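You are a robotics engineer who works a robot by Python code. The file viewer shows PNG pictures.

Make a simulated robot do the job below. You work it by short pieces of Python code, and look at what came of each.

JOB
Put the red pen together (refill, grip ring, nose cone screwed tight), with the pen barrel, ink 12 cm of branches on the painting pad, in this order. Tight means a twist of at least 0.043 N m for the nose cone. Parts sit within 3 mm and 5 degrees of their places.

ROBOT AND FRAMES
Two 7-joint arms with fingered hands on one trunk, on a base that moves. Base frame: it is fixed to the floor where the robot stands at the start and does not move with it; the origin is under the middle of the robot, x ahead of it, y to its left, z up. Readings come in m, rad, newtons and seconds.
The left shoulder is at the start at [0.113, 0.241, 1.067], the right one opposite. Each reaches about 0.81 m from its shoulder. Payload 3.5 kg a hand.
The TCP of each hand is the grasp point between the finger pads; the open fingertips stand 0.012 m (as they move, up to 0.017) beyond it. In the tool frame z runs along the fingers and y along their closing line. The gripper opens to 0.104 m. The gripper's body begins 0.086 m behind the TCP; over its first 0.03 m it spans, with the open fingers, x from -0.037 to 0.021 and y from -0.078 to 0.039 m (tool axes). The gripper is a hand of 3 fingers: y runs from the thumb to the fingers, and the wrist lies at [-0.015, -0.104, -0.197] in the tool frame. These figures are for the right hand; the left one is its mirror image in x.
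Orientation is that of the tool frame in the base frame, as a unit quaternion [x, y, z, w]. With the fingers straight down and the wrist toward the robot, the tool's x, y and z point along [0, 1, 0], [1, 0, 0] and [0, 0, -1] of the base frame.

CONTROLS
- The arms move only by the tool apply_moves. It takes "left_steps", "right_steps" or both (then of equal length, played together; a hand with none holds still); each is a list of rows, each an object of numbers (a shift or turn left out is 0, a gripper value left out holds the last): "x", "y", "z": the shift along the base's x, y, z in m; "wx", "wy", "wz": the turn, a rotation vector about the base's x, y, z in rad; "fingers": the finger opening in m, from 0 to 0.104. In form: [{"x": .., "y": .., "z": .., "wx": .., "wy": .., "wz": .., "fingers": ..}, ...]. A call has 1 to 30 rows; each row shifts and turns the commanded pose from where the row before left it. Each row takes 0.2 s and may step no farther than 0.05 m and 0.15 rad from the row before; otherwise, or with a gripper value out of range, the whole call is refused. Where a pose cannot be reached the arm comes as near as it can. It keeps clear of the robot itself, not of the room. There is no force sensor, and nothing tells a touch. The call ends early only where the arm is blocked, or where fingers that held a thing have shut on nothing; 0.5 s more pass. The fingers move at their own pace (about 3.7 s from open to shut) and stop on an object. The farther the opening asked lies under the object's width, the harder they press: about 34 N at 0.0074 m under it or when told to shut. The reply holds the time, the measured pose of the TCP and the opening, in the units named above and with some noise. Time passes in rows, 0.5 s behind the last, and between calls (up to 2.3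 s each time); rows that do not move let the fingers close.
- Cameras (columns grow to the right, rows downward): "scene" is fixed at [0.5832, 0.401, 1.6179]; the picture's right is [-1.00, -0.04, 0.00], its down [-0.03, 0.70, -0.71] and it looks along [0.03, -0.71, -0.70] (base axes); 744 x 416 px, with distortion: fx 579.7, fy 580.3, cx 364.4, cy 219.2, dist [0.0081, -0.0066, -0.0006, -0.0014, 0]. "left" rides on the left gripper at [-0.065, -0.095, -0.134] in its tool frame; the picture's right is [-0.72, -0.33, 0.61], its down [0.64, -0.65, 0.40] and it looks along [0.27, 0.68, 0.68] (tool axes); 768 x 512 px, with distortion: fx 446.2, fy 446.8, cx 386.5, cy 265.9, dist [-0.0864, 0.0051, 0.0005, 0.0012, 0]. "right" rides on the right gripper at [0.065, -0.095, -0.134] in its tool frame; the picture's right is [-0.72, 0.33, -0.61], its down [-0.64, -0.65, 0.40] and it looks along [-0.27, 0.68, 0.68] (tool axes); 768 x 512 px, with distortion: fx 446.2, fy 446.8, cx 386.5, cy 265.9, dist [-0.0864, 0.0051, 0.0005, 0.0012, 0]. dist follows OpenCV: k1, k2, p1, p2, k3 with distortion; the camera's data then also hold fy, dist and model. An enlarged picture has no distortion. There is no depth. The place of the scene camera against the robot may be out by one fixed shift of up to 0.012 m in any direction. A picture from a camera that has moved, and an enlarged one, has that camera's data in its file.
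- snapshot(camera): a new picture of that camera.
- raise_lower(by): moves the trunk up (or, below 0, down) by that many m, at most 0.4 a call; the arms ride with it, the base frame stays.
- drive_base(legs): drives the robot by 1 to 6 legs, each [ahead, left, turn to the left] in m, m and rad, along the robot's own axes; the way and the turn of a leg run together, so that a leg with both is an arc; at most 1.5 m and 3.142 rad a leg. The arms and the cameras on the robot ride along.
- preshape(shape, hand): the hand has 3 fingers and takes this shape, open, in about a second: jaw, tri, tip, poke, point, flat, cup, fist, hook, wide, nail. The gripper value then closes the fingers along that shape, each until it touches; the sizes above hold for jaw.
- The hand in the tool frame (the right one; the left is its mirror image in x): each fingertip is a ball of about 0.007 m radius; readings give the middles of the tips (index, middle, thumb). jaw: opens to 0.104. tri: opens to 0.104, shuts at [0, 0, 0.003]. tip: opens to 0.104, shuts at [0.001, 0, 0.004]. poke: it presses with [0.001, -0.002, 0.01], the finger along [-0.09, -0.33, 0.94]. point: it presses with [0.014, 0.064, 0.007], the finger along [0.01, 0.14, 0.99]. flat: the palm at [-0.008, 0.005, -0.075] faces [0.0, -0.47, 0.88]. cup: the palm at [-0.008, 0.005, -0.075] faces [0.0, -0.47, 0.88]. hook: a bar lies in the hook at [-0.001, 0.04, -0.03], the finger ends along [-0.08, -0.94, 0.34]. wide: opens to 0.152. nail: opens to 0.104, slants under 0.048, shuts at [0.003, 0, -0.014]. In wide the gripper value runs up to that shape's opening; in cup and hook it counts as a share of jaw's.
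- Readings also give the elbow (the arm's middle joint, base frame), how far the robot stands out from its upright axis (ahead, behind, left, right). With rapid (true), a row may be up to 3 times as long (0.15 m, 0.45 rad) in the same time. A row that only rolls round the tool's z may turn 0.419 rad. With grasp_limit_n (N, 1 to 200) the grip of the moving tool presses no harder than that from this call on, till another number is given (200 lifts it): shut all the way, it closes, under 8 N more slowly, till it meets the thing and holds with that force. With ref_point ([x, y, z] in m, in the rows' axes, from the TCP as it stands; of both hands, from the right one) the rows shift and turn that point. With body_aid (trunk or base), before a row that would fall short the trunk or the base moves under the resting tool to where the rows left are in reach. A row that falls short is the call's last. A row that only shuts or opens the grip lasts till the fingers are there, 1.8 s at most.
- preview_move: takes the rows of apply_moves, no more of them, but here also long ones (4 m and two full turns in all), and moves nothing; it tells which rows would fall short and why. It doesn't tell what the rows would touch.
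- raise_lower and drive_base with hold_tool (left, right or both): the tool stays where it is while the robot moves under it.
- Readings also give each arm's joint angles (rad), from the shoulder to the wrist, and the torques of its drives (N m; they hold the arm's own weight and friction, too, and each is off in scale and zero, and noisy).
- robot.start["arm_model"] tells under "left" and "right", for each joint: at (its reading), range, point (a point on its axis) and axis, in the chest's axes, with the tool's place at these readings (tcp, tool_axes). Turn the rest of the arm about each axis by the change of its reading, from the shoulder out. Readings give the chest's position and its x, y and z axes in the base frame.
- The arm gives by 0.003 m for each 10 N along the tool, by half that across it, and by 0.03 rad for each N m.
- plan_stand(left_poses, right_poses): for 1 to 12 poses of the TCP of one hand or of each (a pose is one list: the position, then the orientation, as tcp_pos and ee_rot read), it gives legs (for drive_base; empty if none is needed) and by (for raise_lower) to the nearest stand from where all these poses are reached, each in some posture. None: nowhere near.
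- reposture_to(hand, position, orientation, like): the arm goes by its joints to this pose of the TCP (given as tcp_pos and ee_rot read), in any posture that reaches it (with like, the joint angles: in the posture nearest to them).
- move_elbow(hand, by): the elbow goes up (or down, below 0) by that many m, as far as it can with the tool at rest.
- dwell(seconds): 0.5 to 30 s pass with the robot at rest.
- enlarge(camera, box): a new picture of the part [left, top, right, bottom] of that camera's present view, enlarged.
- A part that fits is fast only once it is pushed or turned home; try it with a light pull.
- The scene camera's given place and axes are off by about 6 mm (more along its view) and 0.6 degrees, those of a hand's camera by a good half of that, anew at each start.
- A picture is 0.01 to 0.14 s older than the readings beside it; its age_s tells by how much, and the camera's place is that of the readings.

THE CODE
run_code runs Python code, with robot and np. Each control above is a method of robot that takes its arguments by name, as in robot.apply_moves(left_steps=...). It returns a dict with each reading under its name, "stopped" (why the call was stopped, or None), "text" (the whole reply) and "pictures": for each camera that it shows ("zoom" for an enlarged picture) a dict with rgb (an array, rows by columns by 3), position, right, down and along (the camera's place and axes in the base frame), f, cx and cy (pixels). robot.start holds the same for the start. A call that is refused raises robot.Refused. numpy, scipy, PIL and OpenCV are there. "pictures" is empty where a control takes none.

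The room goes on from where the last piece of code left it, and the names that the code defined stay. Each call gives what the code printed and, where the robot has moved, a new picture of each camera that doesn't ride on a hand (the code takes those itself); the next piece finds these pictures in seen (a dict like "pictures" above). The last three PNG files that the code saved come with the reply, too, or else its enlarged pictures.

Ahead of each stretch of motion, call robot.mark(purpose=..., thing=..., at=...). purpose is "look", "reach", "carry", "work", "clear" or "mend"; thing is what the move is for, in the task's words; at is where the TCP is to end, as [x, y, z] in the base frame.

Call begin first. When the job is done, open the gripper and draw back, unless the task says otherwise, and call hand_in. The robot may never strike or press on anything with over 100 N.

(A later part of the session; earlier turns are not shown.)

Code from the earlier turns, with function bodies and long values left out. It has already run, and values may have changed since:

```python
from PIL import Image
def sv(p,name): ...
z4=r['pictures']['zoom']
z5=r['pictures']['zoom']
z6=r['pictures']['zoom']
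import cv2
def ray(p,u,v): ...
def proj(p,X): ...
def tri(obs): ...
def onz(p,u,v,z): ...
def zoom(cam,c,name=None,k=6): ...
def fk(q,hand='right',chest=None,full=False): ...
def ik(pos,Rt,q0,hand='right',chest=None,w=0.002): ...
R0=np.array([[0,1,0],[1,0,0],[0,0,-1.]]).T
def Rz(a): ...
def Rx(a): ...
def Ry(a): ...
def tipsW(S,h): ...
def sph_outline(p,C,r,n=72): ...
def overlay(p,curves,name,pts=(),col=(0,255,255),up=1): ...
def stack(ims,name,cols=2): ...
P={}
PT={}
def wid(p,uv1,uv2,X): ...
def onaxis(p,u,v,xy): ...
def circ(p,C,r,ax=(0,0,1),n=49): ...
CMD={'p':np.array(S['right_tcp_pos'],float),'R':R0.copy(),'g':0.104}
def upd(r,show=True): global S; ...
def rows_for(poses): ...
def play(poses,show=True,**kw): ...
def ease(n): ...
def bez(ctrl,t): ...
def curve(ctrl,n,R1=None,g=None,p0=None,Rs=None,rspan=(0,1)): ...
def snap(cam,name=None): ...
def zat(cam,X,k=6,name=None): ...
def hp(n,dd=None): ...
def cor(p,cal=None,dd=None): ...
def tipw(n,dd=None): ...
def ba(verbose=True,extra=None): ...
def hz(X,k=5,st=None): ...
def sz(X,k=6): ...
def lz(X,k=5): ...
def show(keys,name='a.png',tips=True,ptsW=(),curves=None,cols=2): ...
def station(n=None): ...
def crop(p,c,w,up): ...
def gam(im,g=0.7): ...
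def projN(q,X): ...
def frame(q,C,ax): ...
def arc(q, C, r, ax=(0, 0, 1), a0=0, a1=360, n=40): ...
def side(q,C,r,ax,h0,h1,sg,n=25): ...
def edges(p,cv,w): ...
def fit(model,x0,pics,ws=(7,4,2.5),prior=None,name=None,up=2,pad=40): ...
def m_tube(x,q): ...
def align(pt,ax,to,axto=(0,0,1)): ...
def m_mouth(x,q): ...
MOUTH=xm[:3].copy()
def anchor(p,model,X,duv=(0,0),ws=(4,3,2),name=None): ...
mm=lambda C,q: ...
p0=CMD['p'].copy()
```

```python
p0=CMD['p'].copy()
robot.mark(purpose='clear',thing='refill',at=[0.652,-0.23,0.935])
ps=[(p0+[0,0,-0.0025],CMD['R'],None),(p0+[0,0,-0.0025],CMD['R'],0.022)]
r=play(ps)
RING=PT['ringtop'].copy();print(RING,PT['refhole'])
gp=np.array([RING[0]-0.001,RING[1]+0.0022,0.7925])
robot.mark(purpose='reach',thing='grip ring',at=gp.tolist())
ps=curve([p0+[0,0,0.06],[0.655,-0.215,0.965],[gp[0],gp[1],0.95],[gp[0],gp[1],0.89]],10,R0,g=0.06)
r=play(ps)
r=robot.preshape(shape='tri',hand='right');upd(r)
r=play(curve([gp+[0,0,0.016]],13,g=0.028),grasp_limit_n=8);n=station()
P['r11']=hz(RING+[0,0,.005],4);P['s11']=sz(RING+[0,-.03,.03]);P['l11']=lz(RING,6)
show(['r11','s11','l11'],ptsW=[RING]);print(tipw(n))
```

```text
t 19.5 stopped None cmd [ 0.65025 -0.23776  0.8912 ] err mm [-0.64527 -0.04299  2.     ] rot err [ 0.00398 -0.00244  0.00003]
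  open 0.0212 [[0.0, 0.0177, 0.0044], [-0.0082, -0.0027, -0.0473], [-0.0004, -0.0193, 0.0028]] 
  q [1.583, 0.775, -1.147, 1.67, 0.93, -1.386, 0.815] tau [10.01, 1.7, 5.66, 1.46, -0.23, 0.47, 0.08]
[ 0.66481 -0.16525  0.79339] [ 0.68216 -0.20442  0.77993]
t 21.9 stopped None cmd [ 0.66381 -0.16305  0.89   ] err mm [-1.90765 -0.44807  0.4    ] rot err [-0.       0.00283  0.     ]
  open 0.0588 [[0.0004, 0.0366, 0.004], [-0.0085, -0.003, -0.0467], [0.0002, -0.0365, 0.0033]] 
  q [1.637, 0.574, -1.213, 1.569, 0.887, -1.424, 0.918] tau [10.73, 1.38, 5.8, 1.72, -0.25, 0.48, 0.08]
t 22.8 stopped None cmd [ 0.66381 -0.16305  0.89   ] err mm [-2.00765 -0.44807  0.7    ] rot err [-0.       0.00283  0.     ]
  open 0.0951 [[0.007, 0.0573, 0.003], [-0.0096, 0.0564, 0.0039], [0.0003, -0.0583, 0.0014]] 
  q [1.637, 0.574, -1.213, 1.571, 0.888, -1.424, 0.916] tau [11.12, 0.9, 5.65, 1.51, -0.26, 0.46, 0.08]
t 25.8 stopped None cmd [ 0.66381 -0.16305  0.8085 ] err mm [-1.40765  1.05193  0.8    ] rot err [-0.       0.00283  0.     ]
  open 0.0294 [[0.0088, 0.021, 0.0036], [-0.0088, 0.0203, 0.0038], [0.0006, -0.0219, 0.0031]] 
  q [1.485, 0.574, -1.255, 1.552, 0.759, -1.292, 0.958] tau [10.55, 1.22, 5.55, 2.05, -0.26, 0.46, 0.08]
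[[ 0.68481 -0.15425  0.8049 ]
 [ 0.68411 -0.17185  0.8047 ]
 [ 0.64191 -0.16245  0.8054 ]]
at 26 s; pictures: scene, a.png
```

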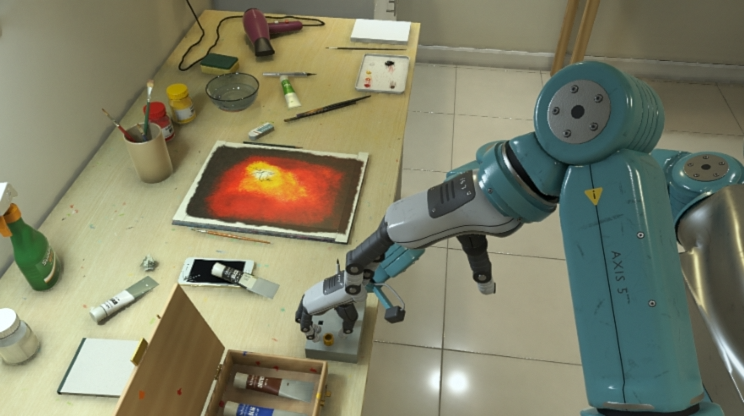

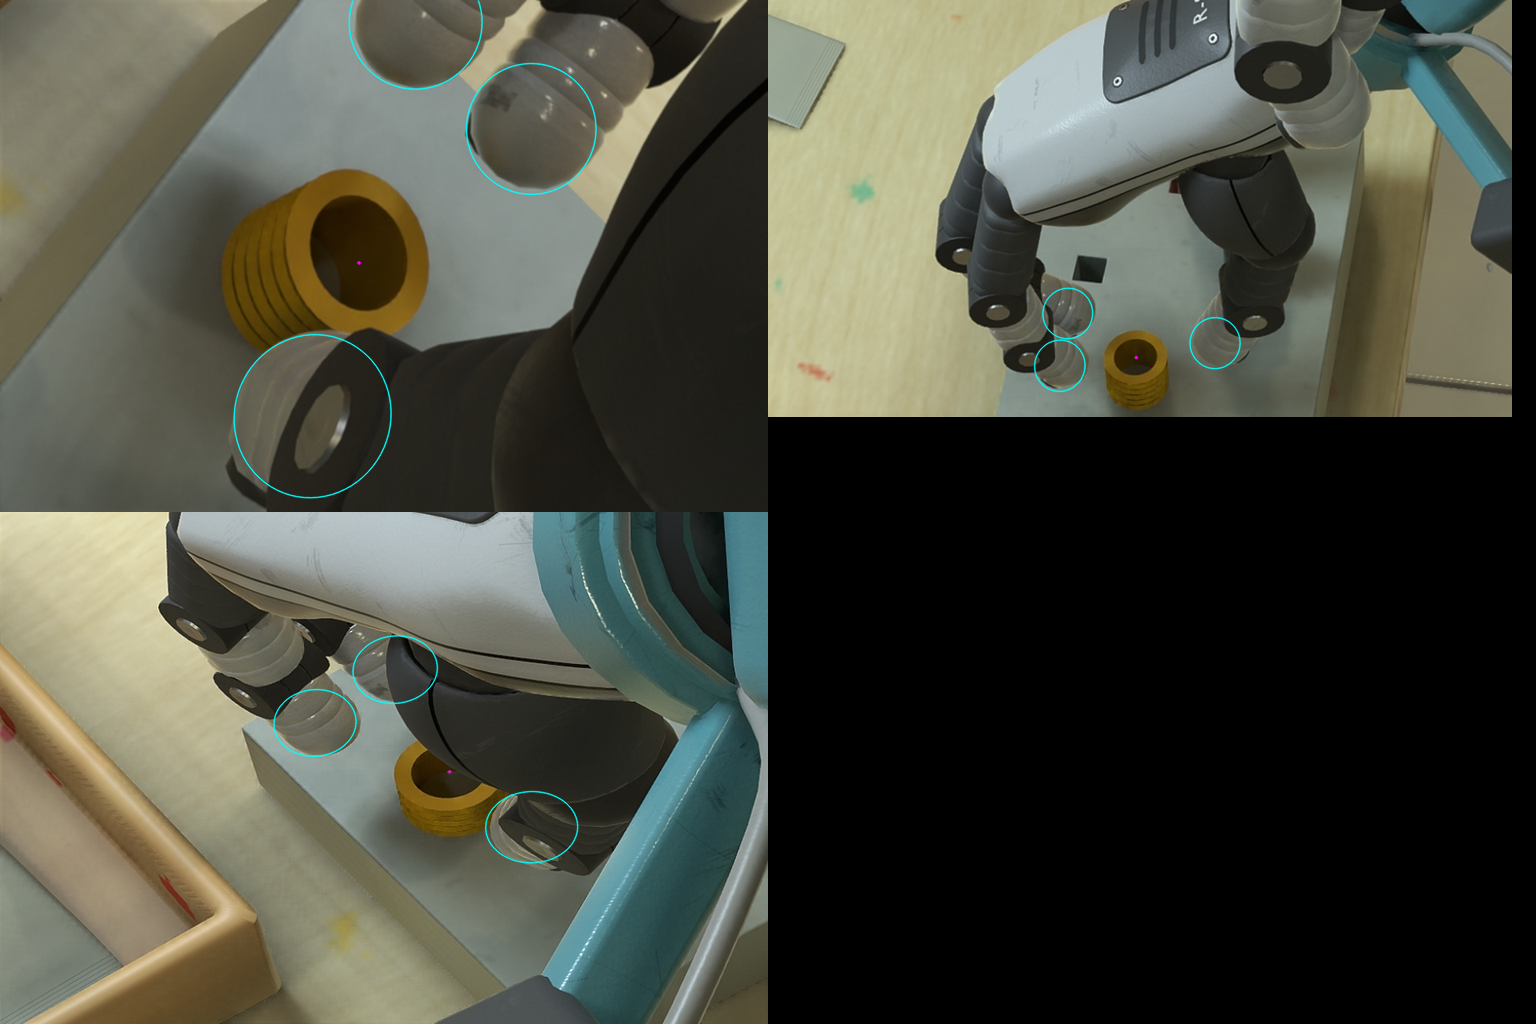

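```python
gp=np.array([0.6645,-0.1650,0.7925])
r=play(curve([gp+[0,0,.008],gp],5,g=0.022),grasp_limit_n=6)
r=play([(CMD['p'],CMD['R'],0.0)]);n=station()
P['r12']=hz(RING+[0,0,.0],4);P['s12']=sz(RING);P['l12']=lz(RING,6)
show(['r12','s12','l12'],ptsW=[RING]);print(tipw(n))
```

```text
t 27.1 stopped None cmd [ 0.6645 -0.165   0.7925] err mm [-0.7  0.2  0.4] rot err [-0.       0.00283  0.     ]
  open 0.0242 [[0.0093, 0.0181, 0.0044], [-0.009, 0.0176, 0.005], [0.0007, -0.0177, 0.0028]] 
  q [1.473, 0.576, -1.288, 1.532, 0.749, -1.248, 0.972] tau [10.36, 1.17, 5.67, 1.96, -0.26, 0.41, 0.12]
t 28.4 stopped None cmd [ 0.6645 -0.165   0.7925] err mm [-0.8  0.2  0.6] rot err [-0.       0.00283  0.     ]
  open 0.0083 [[0.0092, 0.0108, 0.0043], [-0.0077, 0.0109, 0.0043], [-0.0002, -0.0142, 0.0023]] 
  q [1.473, 0.576, -1.288, 1.534, 0.749, -1.248, 0.972] tau [10.48, 1.34, 5.61, 1.96, -0.22, 0.38, 0.09]
[[ 0.6753 -0.1558  0.7882]
 [ 0.6754 -0.1727  0.7882]
 [ 0.6503 -0.1652  0.7902]]
at 28 s; pictures: scene, a.png
```

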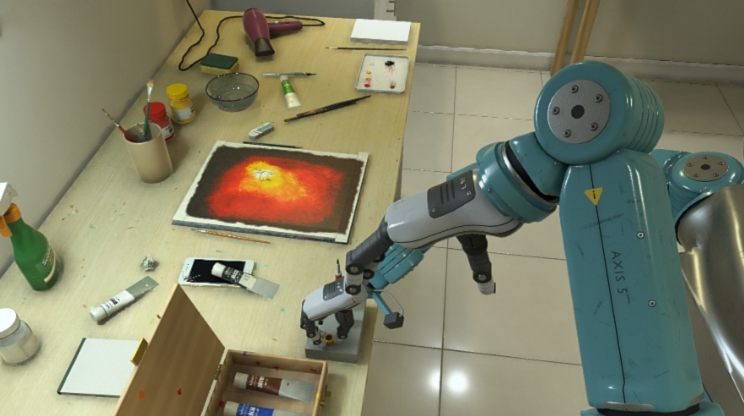

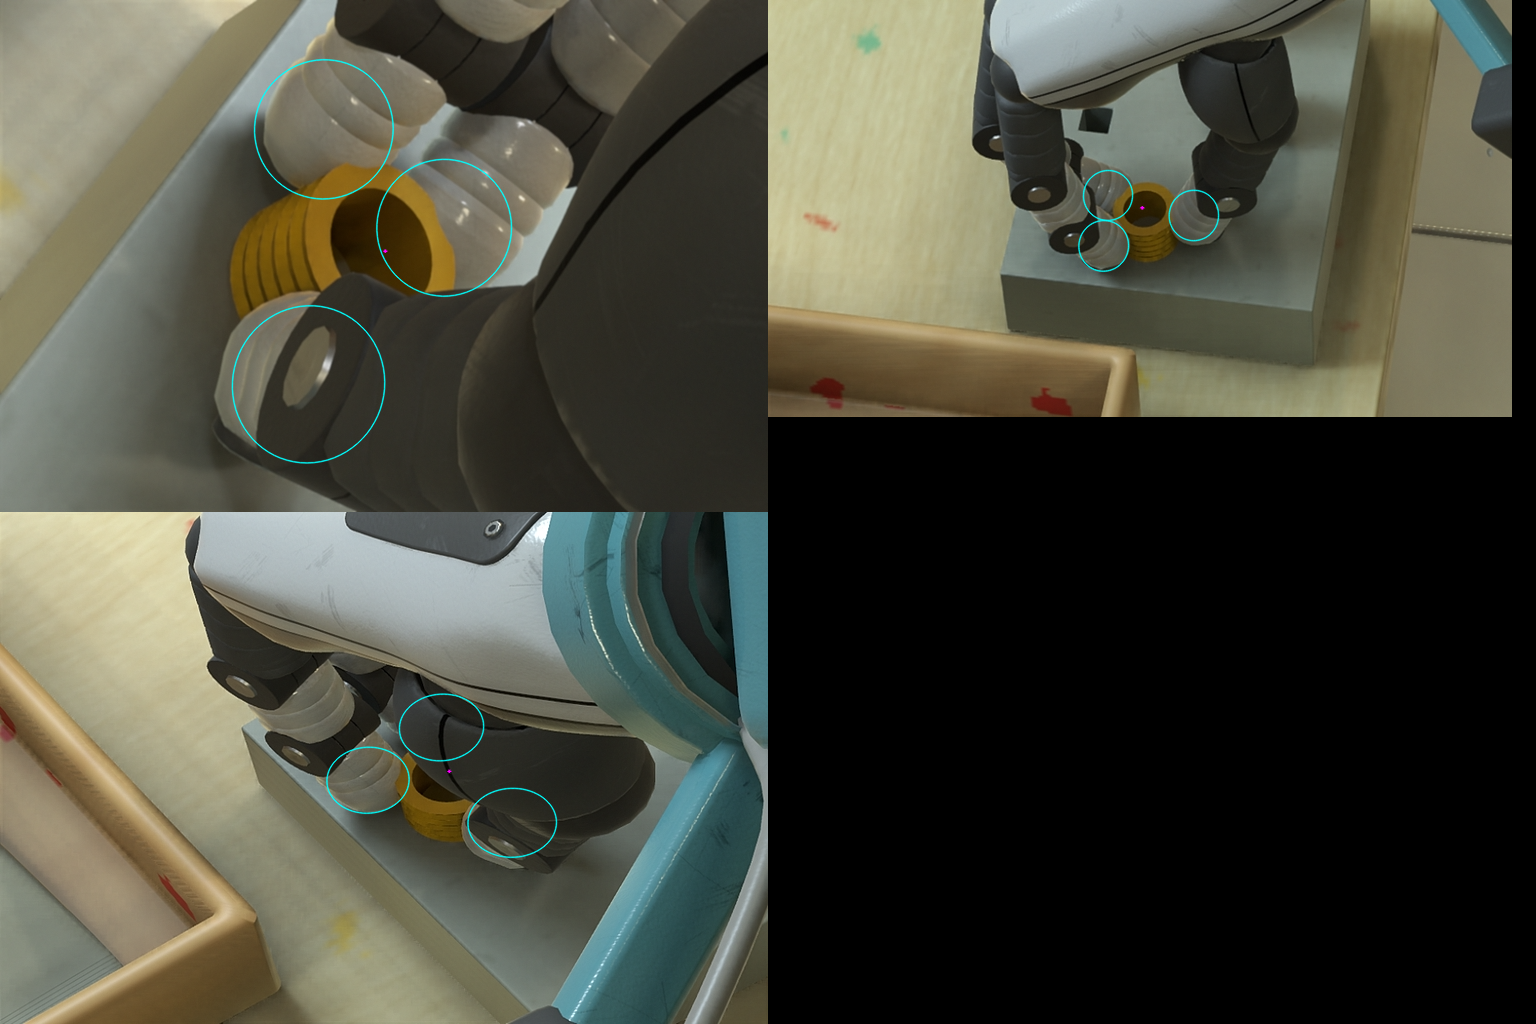

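```python
p0=CMD['p'].copy();tg=np.array([0.6503,-0.2400,0.931])
robot.mark(purpose='carry',thing='grip ring',at=[0.6503,-0.2400,0.863])
ps=curve([p0+[0,0,.10],[p0[0],p0[1],0.96],[tg[0],tg[1]+0.01,0.955],tg],15)
for pp,_,_ in ps: print(round(np.linalg.norm(pp[:2]-MOUTH[:2]),4),round(pp[2]-0.0125-0.913,4),end=' | ')
r=play(ps);n=station()
X=tg-[0,0,.015]
P['r13']=hz(X-[0,0,.01],4);P['s13']=sz(X)
show(['r13','s13'],tips=False,ptsW=[MOUTH,MOUTH+[0,0,.0405]]);print(tipw(n))
```

```text
0.0763 -0.1287 | 0.0763 -0.1161 | 0.0761 -0.0967 | 0.0753 -0.0728 | 0.0729 -0.0473 | 0.0681 -0.0233 | 0.0601 -0.0036 | 0.0492 0.0102 | 0.0365 0.0176 | 0.0241 0.0194 | 0.0137 0.0174 | 0.0064 0.0134 | 0.0023 0.0094 | 0.0006 0.0065 | 0.0005 0.0055 | t 31.7 stopped None cmd [ 0.6503 -0.24    0.931 ] err mm [-0.8 -0.5  0. ] rot err [-0.       0.00283  0.00283]
  open 0.0086 [[0.0092, 0.0108, 0.0043], [-0.0087, 0.0111, 0.0036], [-0.0002, -0.0142, 0.0023]] 
  q [1.667, 0.766, -1.122, 1.644, 1.005, -1.454, 0.777] tau [9.67, 1.73, 5.59, 1.49, -0.21, 0.56, 0.1]
[[ 0.6611 -0.2308  0.9267]
 [ 0.6614 -0.2487  0.9274]
 [ 0.6361 -0.2402  0.9287]]
at 32 s; pictures: scene, a.png
```

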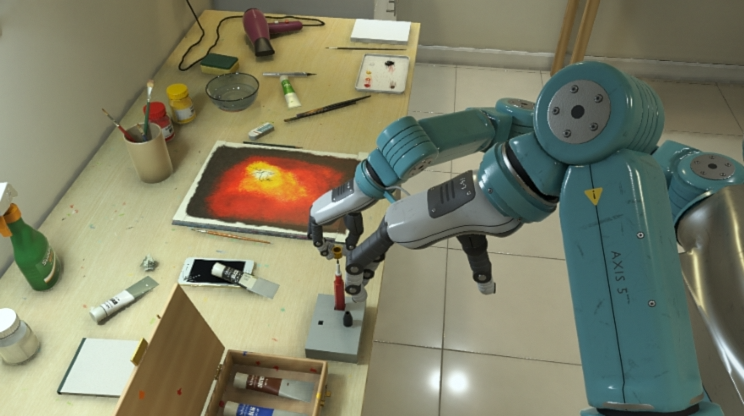

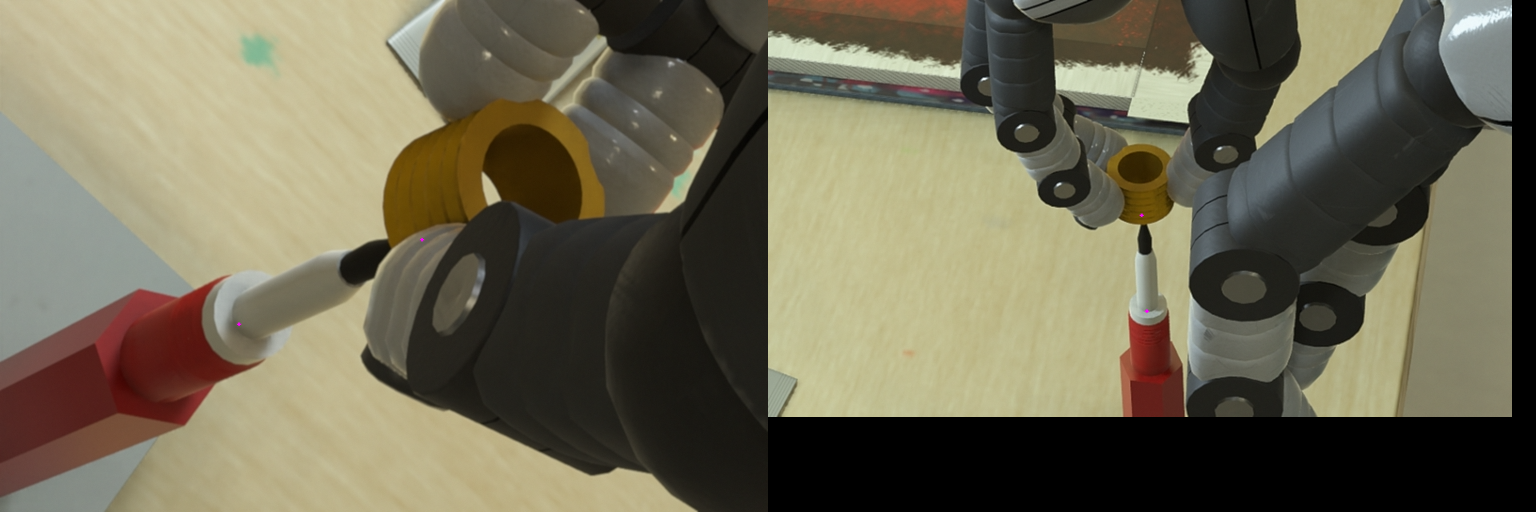

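```python
# ring dimensions from when it stood on the stand
def m_ring0(x,q):
    C=x[:3]
    return [arc(q,C,x[3]),arc(q,C,x[4]),arc(q,C-[0,0,x[5]],x[4],a0=-70,a1=70)]
xr0=fit(m_ring0,np.r_[RING,.006,.009,.0133],[z6,z4,z5,P['s11']],name='c.png',up=3,ws=(4,3,2),pad=15)
RI,RO,RH=xr0[3:]
def m_ring(x,q):
    C=x[:3];ax=np.array([x[3],x[4],1.]);ax/=np.linalg.norm(ax)
    if q['cam']=='scene': return [arc(q,C,RI,ax),arc(q,C,RO,ax,-50,80,20),arc(q,C,RO,ax,110,200,15),arc(q,C-ax*RH,RO,ax,-45,70,20)]
    return [arc(q,C,RI,ax,-220,20),arc(q,C,RO,ax,-80,20,15),arc(q,C-ax*RH,RO,ax,-85,15,20)]
C0=tri([(cor(P['r13']),532,179),(cor(P['s13']),1139-768,168)]);print(C0)
xr=fit(m_ring,np.r_[C0[0],0,0],[P['r13'],P['s13']],name='a.png',up=3,ws=(7,4,2.5),pad=15)
def m_pen(x,q):
    C=x[:3];ax=np.array([x[3],x[4],1.]);ax/=np.linalg.norm(ax)  # collar's underside centre
    return [arc(q,C,.00525,ax,-80,80,20)]+[side(q,C,.003,ax,0.011,.021,s_,12) for s_ in (1,-1)]+[side(q,C,.00575,ax,-.009,-.002,s_,10) for s_ in (1,-1)]
xp=fit(m_pen,np.r_[MOUTH+[0.0002,0.0006,0],0,0],[P['r13'],P['s13']],name='b.png',up=3,ws=(6,4,2.5),pad=15,prior=np.array([1,1,1,.002,.002]))
```

```text
fit [ 0.66502 -0.1653   0.79332  0.00606  0.00896  0.01292] n 480 med res 0.23
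(array([ 0.64974, -0.23879,  0.93348]), [0.0003459607340160756, 0.0003459607340158775])
fit [ 0.65    -0.2397   0.93289 -0.01235 -0.02275] n 163 med res 0.57
fit [ 0.64934 -0.23923  0.87337  0.00018  0.00018] n 124 med res 0.3
at 32 s; pictures: c.png, a.png, b.png
```

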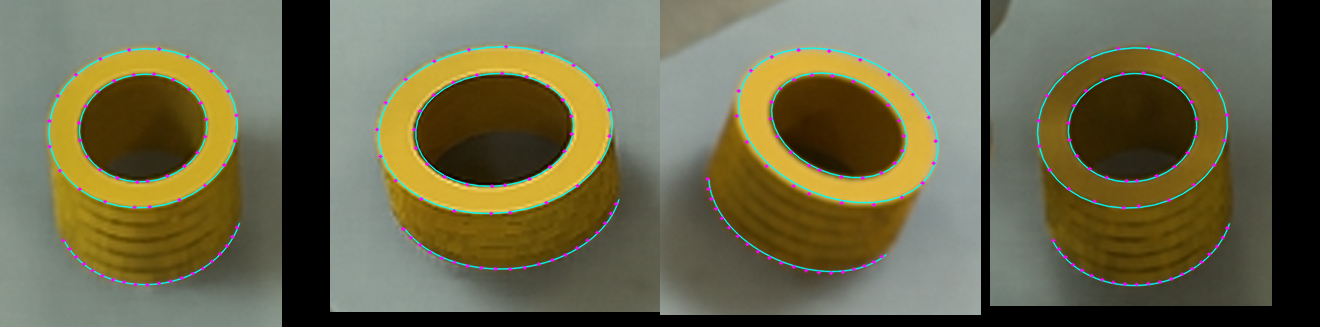

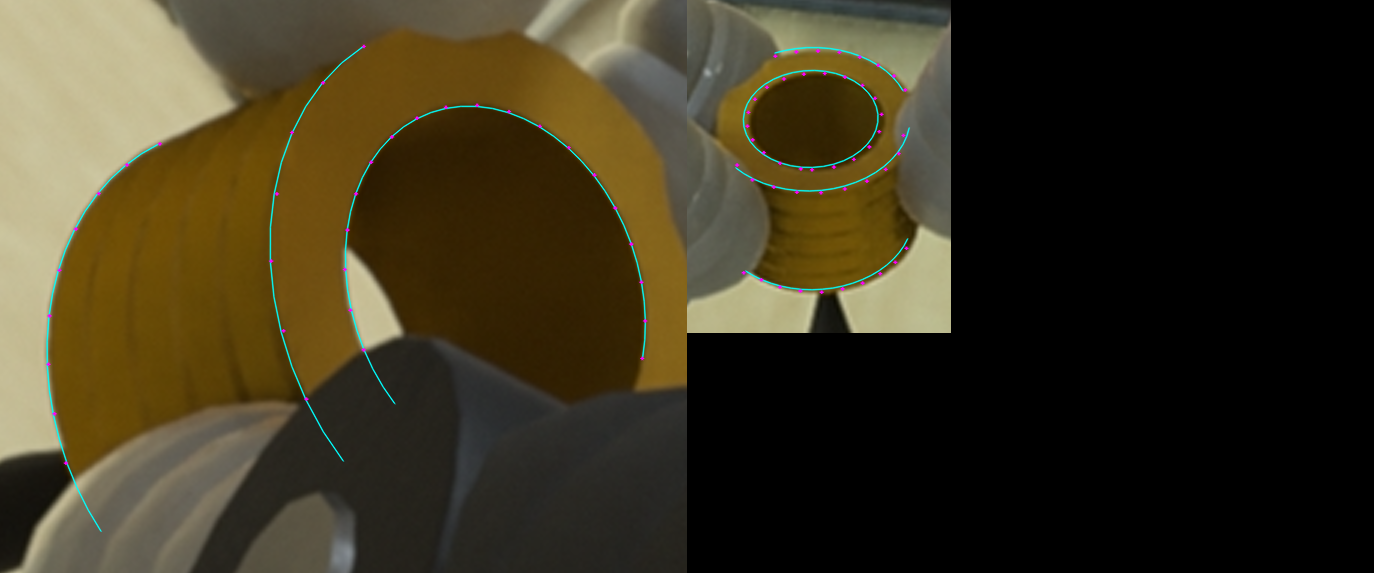

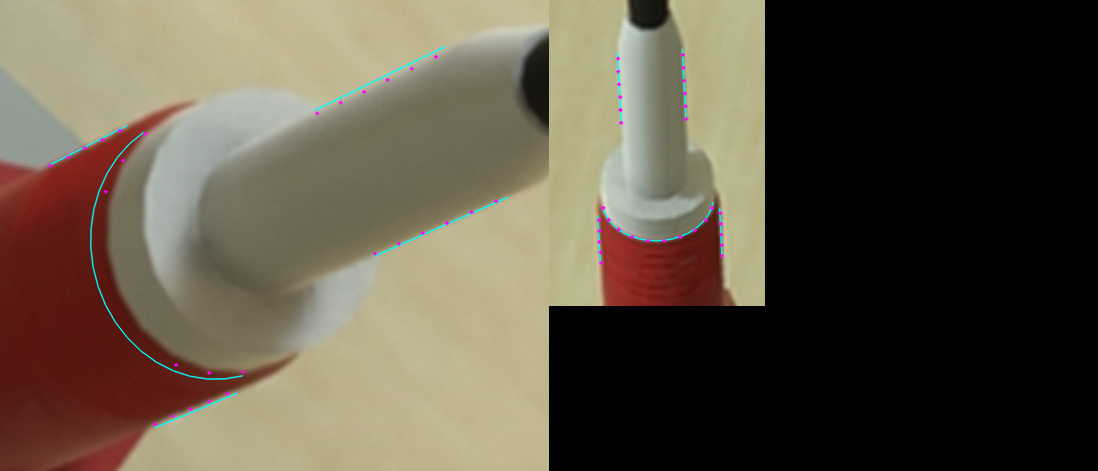

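```python
ZM=MOUTH[2];ZB=0.755
def penax(C): 
    a=np.array([C[0]-MOUTH[0],C[1]-MOUTH[1],ZM-ZB]);return a/np.linalg.norm(a)
def c_pen(C,q,sh,white=True,collar=True,h=(-.009,-.002)):
    ax=penax(C);C=C-(sh if q['cam']=='right' else 0);cv=[side(q,C,.00570,ax,h[0],h[1],s_,10) for s_ in (1,-1)]
    if collar: cv+=[arc(q,C,.00522,ax,-80,80,20)]
    if white: cv+=[side(q,C,.00295,ax,0.011,.021,s_,12) for s_ in (1,-1)]
    return cv
def c_ring(x,q,sh):
    C=x[:3]-(sh if q['cam']=='right' else 0);ax=np.array([x[3],x[4],1.]);ax/=np.linalg.norm(ax)
    if q['cam']=='scene': return [arc(q,C,RI,ax),arc(q,C,RO,ax,-50,80,20),arc(q,C,RO,ax,110,200,15),arc(q,C-ax*RH,RO,ax,-45,70,20)]
    return [arc(q,C,RI,ax,-220,5),arc(q,C,RO,ax,-80,5,15),arc(q,C-ax*RH,RO,ax,-85,0,20)]
def m_j(x,q): return c_ring(x[:5],q,x[7:10])+c_pen(np.r_[x[5:7],ZM],q,x[7:10])
xj=fit(m_j,np.r_[xr+[-.0003,0,-.0007,0,0],0.6494,-0.2399,-.0003,0,-.0007],[P['r13'],P['s13']],name='a.png',up=3,ws=(6,4,2.5),pad=15,prior=np.r_[[1]*7,.001,.001,.001])
axr=np.array([xj[3],xj[4],1]);print('ring bottom',xj[:3]-axr*RH)
```

```text
fit [ 0.64948 -0.24     0.93221 -0.01207 -0.02512  0.64941 -0.23996 -0.00084
 -0.00013 -0.00029] n 307 med res 0.12
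ring bottom [ 0.64963 -0.23968  0.91929]
at 32 s; pictures: none, as the robot has not moved
```

```python
PEN=np.r_[xj[5:7],ZM]
to=PEN+penax(PEN)*0.0052
pp,RR=align(xj[:3]-axr*RH,axr,to,penax(PEN))
r=play(curve([pp+[0,0,.02],pp],8,RR));n=station()
P['r14']=hz(PEN,4);P['s14']=sz(PEN)
def m_j(x,q): 
    C=np.r_[x[5:7],ZM];sh=x[7:10];Cq=C-(sh if q['cam']=='right' else 0)
    return c_ring(x[:5],q,sh)+c_pen(C,q,sh,False,False,(-.010,-.005))
show(['r14','s14'],'b.png',tips=False,curves=lambda p:m_j(np.r_[to+[0,0,RH],0,0,PEN[:2],xj[7:10]],cor(p)))
```

```text
t 33.6 stopped None cmd [ 0.65016 -0.24     0.88938] err mm [-0.05969  0.09718  2.81647] rot err [-0.00369 -0.00299  0.00296]
  open 0.0091 [[0.0092, 0.0108, 0.0043], [-0.0087, 0.0111, 0.0036], [-0.0002, -0.0142, 0.0023]] 
  q [1.609, 0.773, -1.18, 1.656, 0.944, -1.389, 0.81] tau [9.75, 2.28, 5.75, 1.3, -0.21, 0.53, 0.04]
at 34 s; pictures: scene, b.png
```

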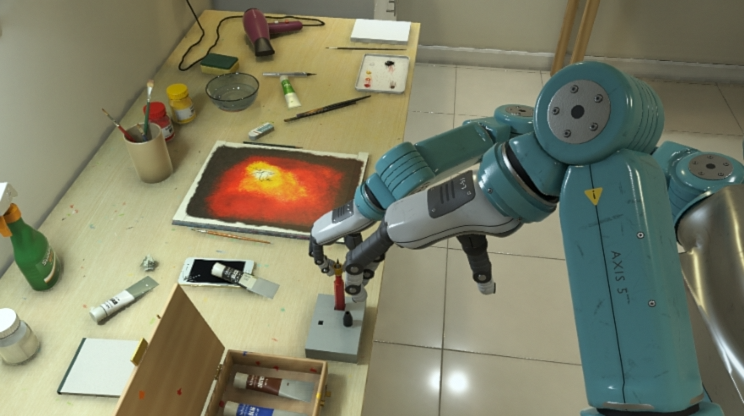

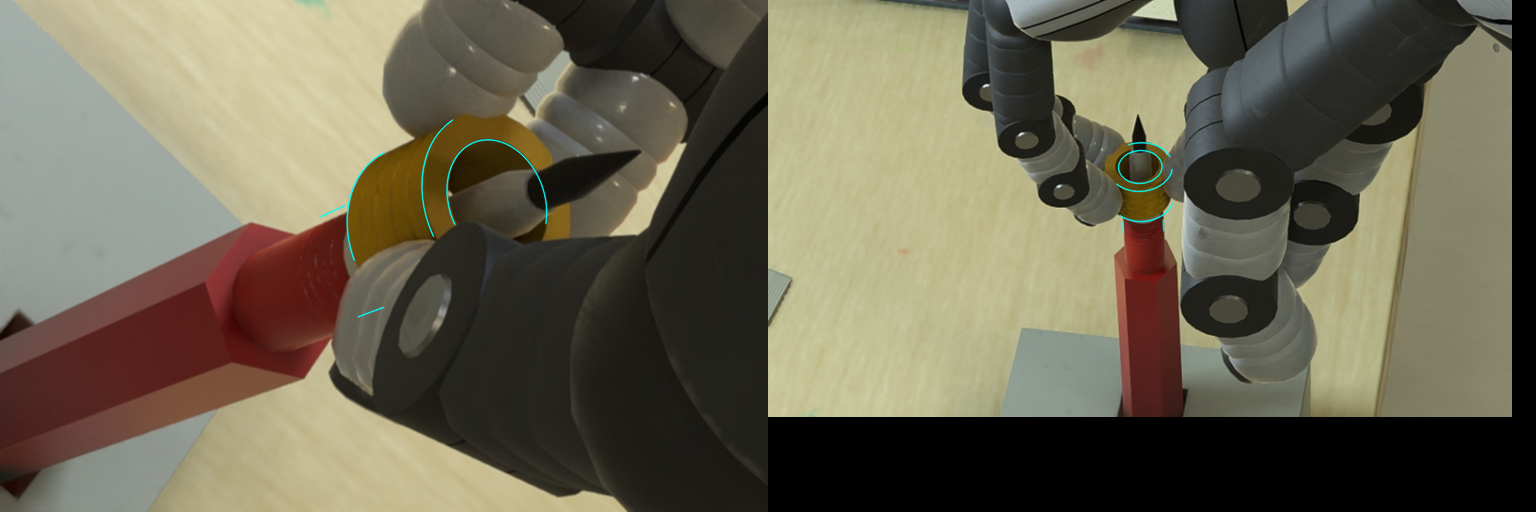

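```python
def c_nib(T,ax,q,r=.0021,L=.0085):
    e1,e2,_=frame(q,T,ax);t=np.linspace(.2,.85,10)[:,None]
    return [projN(q,T+t*(-ax*L+s_*r*e2)+s_*0.0002*e2) for s_ in (1,-1)]
def solve_sh(pr,uv_r,ps_,uv_s,Ctool_pred,uv_c):
    pass
Tn=onaxis(P['s14'],1138-768,113.5,PEN+penax(PEN)*.04);print('nib',Tn)
Tn=PEN+penax(PEN)*(Tn[2]-ZM);LN=Tn[2]-ZM
q=cor(P['r14']);o,d=ray(q,641,150);v=Tn-o;sh0=v-d*(v@d);print('shift',sh0)
ringC=to+[0,0,RH]-xj[7:10]
def m_j(x,q): 
    C=np.r_[x[5:7],ZM];sh=x[7:10];Cq=C-(sh if q['cam']=='right' else 0);ax=penax(C)
    Cr=x[:3]-(sh if q['cam']=='right' else 0);ar=np.array([x[3],x[4],1.])
    if q['cam']=='scene': cv=[arc(q,Cr,RI,ar,-130,-40,12),arc(q,Cr,RI,ar,40,130,12),arc(q,Cr,RO,ar,-50,80,20),arc(q,Cr,RO,ar,110,160,10),arc(q,Cr-ar*RH,RO,ar,-45,70,20)]+[side(q,Cq,.0057,ax,-.010,-.005,s_,8) for s_ in (1,-1)]
    else: cv=[arc(q,Cr,RI,ar,-160,-10),arc(q,Cr,RO,ar,-80,5,15),arc(q,Cr-ar*RH,RO,ar,-85,0,20),side(q,Cq,.0057,ax,-.009,-.005,-1,8)]
    return cv+c_nib(Cq+ax*LN,ax,q)
xj2=fit(m_j,np.r_[ringC+sh0,0,0,PEN[:2],sh0],[P['r14'],P['s14']],name='a.png',up=3,ws=(5,3.5,2.5),pad=15,prior=np.r_[1,1,1,.01,.01,.00005,.00005,.001,.001,.001])
print('ring bottom',xj2[:3]-np.array([xj2[3],xj2[4],1])*RH,PEN)
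```

```text
nib [ 0.64911 -0.24     0.91256]
shift [0.00019 0.00002 0.00014]
fit [ 0.65015 -0.23873  0.89265  0.01505 -0.00082  0.64926 -0.23913  0.00008
  0.00099  0.0013 ] n 220 med res 0.15
ring bottom [ 0.64996 -0.23872  0.87973] [ 0.64941 -0.23996  0.87247]
at 34 s; pictures: none, as the robot has not moved
```

View /workdir/runs/start0/a.png

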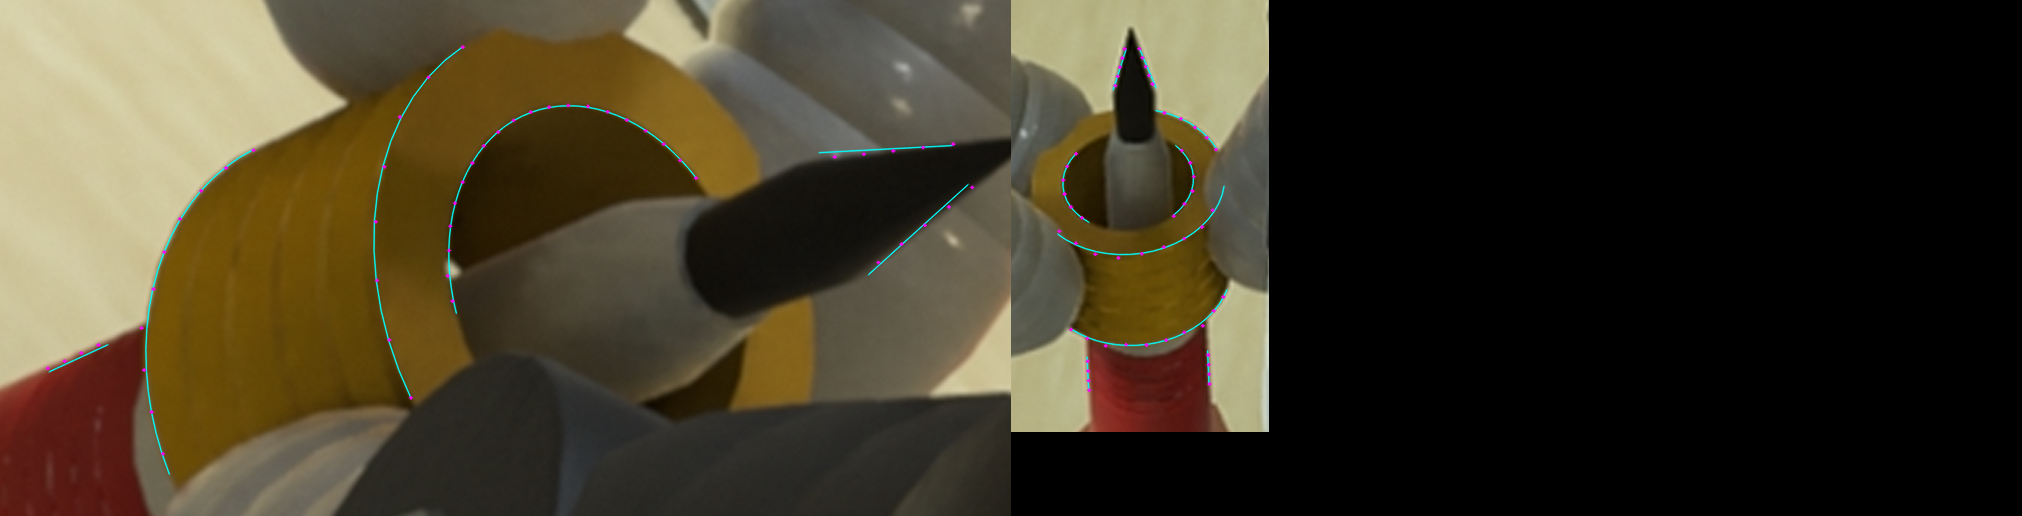

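```python
import itertools
_cnt=itertools.count(100)
def nm(): return 'p%d.png'%next(_cnt)
b_=xj2[:3]-np.array([xj2[3],xj2[4],1])*RH
dl=np.array([-0.0007,-0.0004,-0.0045])
pp,RR=align(b_,[0.01,0,1],b_+dl)
r=play([(pp+[0,0,.004],RR,None),(pp+[0,0,.002],RR,None),(pp,RR,None)]);n=station()
P['r15']=hz(PEN,4);P['s15']=sz(PEN)
m_fix=lambda x,q:m_j(np.r_[x[:5],x[5],PEN[1],x[6:9]],q)
xj3=fit(m_fix,np.r_[xj2[:3]+dl-[0,.0008,.001],0,0,0.6493,xj2[7:10]-[0,.0008,.001]],[P['r15'],P['s15']],name=nm(),up=3,ws=(6,4,2.5),pad=15,prior=np.r_[1,1,1,.01,.01,.001,.001,.001,.001])
print('ring bottom',xj3[:3]-np.array([xj3[3],xj3[4],1])*RH,PEN)
```

```text
t 34.5 stopped None cmd [ 0.64936 -0.2404   0.88489] err mm [-0.56315 -0.10282  0.81496] rot err [-0.0023  -0.00289  0.00306]
  open 0.0091 [[0.0092, 0.0108, 0.0043], [-0.008, 0.011, 0.0042], [-0.0002, -0.0142, 0.0023]] 
  q [1.597, 0.782, -1.182, 1.672, 0.93, -1.377, 0.82] tau [9.67, 2.29, 5.59, 1.7, -0.26, 0.47, 0.1]
fit [ 0.6491  -0.23973  0.88689 -0.00151  0.00834  0.64923 -0.00066  0.00036
  0.00087] n 210 med res 0.24
ring bottom [ 0.64912 -0.23984  0.87397] [ 0.64941 -0.23996  0.87247]
at 35 s; pictures: scene
```

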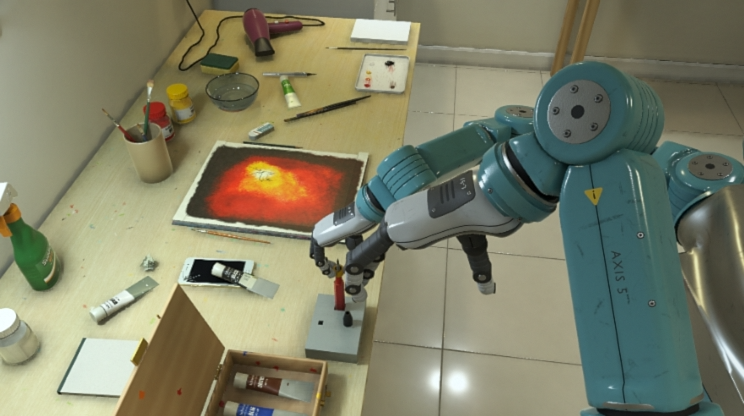

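```python
def stack(ims,name,cols=2):
    rows=[]
    for i in range(0,len(ims),cols):
        h=max(m.shape[0] for m in ims[i:i+cols])
        rows.append(np.hstack([np.pad(np.asarray(m).astype(np.uint8),((0,h-m.shape[0]),(0,0),(0,0))) for m in ims[i:i+cols]]))
    w=max(m.shape[1] for m in rows)
    o=np.vstack([np.pad(m,((0,0),(0,w-m.shape[1]),(0,0))) for m in rows])
    if max(o.shape)>1900: 
        k=1900/max(o.shape);o=cv2.resize(o,None,fx=k,fy=k,interpolation=cv2.INTER_AREA);print('scaled',k)
    Image.fromarray(o).save(name)
p0=CMD['p']+[0.0001,-0.0001,0]
r=play([(p0+[0,0,dz],CMD['R'],None) for dz in (-0.001,-0.0025,-0.0045,-0.007)]);n=station()
P['r16']=hz(PEN-[0,0,.007],4);P['s16']=sz(PEN)
show(['r15','s15','r16','s16'],nm(),tips=False)
```

```text
t 35.6 stopped None cmd [ 0.64946 -0.2405   0.87789] err mm [-0.06315 -0.20282  0.71496] rot err [-0.0023  -0.00289  0.00306]
  open 0.0091 [[0.0092, 0.0108, 0.0043], [-0.008, 0.011, 0.0042], [-0.0002, -0.0142, 0.0023]] 
  q [1.581, 0.782, -1.185, 1.674, 0.918, -1.365, 0.824] tau [9.64, 2.47, 5.61, 1.62, -0.27, 0.54, 0.12]
at 36 s; pictures: scene, p101.png
```

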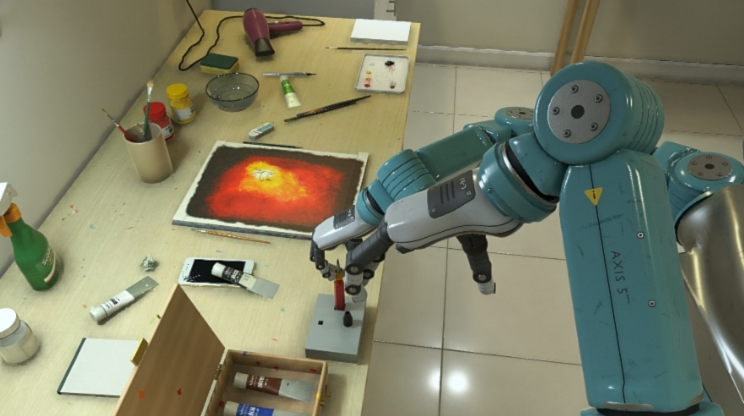

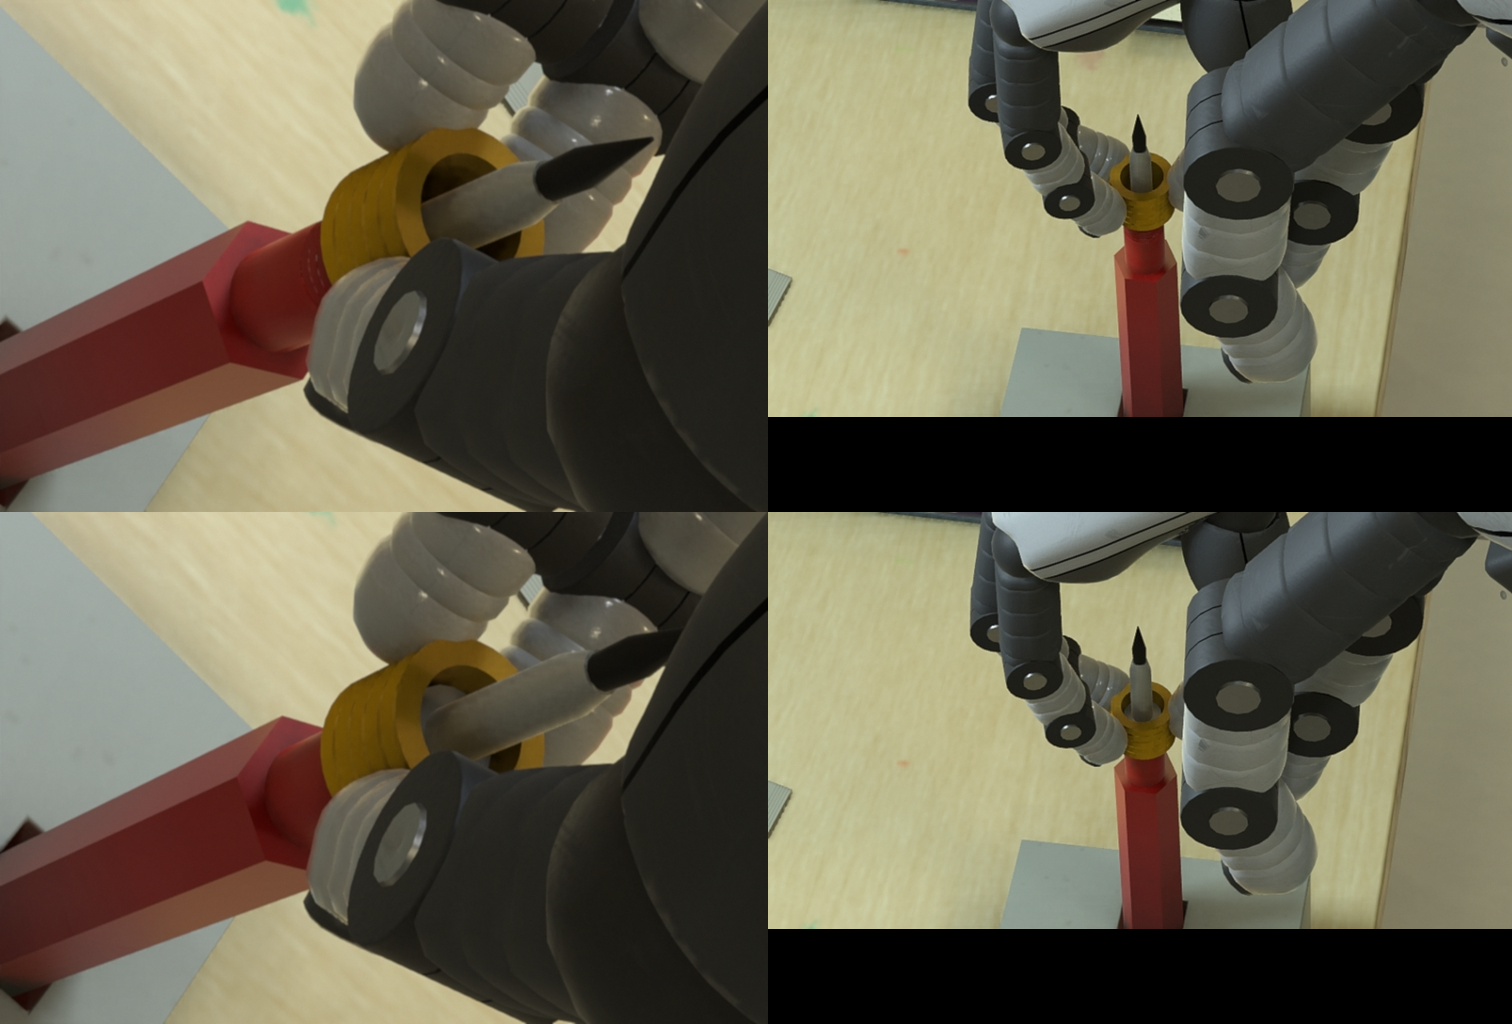

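```python
p0=CMD['p'].copy()
robot.mark(purpose='work',thing='grip ring',at=(p0-[0,0,.0185]).tolist())
r=play([(p0+[0,0,dz],CMD['R'],None) for dz in (-0.002,-0.006,-0.010,-0.0135,-0.016,-0.0175,-0.0185)]);n=station()
P['r17']=hz(PEN-[0,0,.0255],4);P['s17']=sz(PEN)
show(['r17','s17'],nm(),tips=False)
stack([gam(crop(P[k],(372,210),(160,230),4)) for k in ('s16','s17')],nm())
```

```text
t 37.2 stopped None cmd [ 0.64946 -0.2405   0.85939] err mm [ 0.53685 -0.00282  1.41496] rot err [-0.00088 -0.0043   0.00308]
  open 0.009 [[0.0092, 0.0108, 0.0043], [-0.008, 0.011, 0.0042], [0.0008, -0.0143, 0.003]] 
  q [1.546, 0.784, -1.192, 1.672, 0.89, -1.333, 0.834] tau [8.51, 1.8, 4.76, 1.11, -0.1, 0.31, 0.08]
crop origin 292 95 up 4
crop origin 292 95 up 4
at 37 s; pictures: scene, p102.png, p103.png
```

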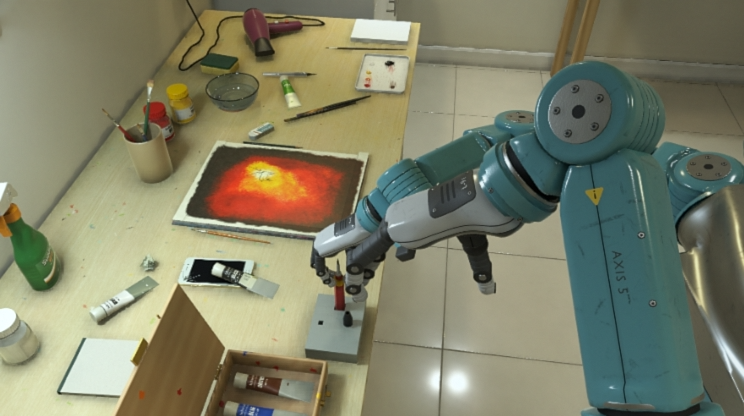

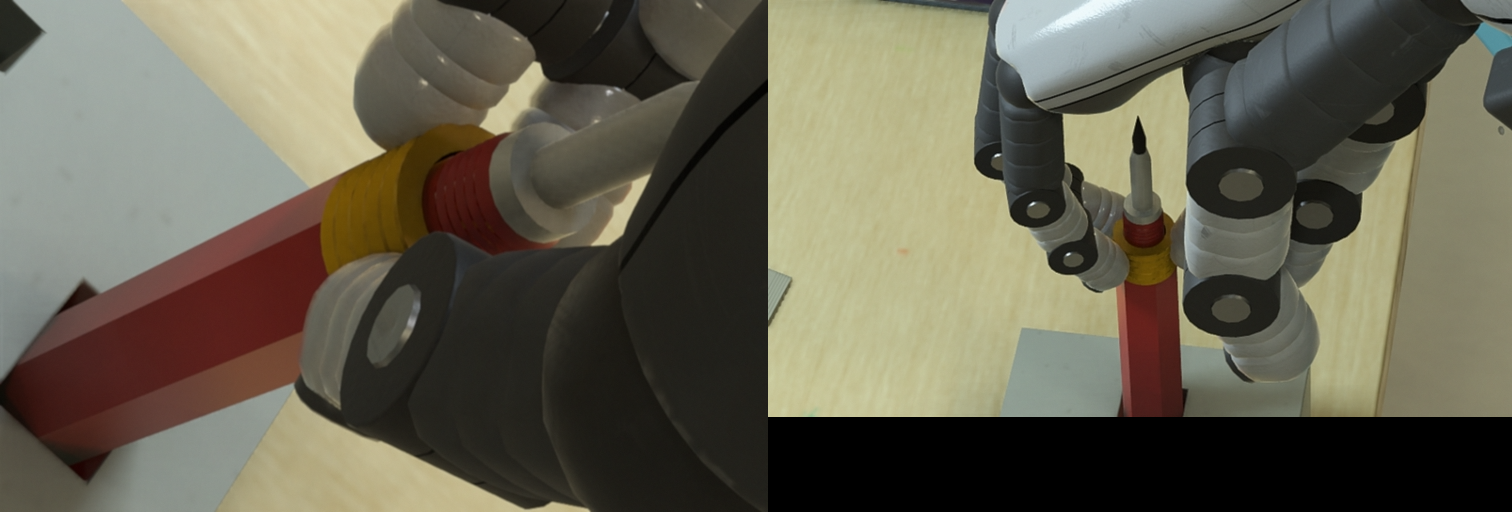

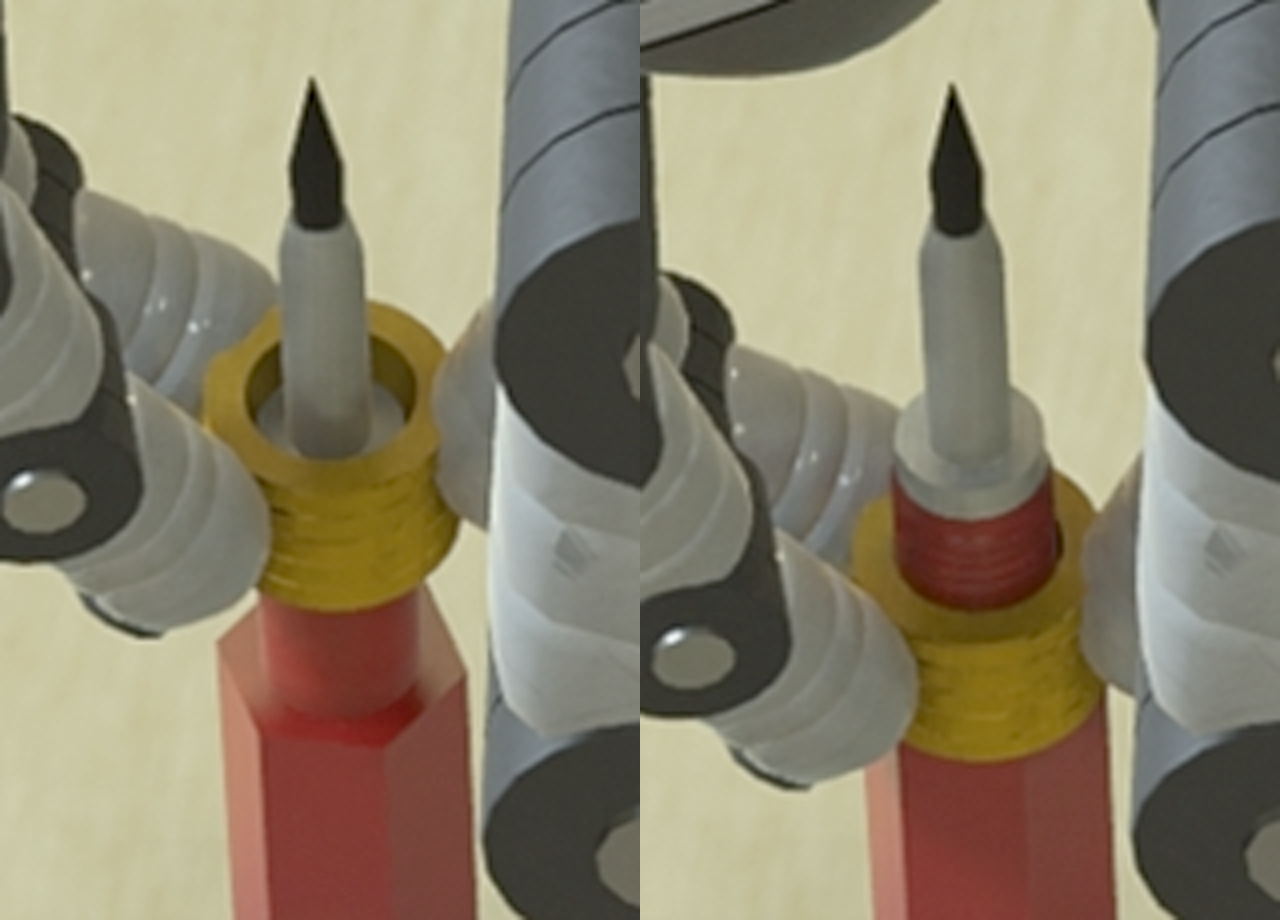

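```python
p0=CMD['p'].copy()
robot.mark(purpose='work',thing='grip ring',at=(p0+[0,0,.004]).tolist())
r=play([(p0+[0,0,dz],CMD['R'],None) for dz in (0.002,0.004)]);n=station()
P['s18']=sz(PEN)
stack([gam(crop(P[k],(372,210),(160,230),4)) for k in ('s17','s18')],nm())
```

```text
t 37.9 stopped None cmd [ 0.64946 -0.2405   0.86339] err mm [-0.26315  0.49718 -0.08504] rot err [-0.00088 -0.00147  0.00305]
  open 0.0087 [[0.0092, 0.0108, 0.0043], [-0.008, 0.011, 0.0042], [0.0019, -0.0146, 0.003]] 
  q [1.552, 0.784, -1.19, 1.674, 0.895, -1.34, 0.833] tau [10.3, 1.95, 5.78, 1.86, -0.18, 0.38, 0.07]
crop origin 292 95 up 4
crop origin 292 95 up 4
at 38 s; pictures: scene, p104.png
```

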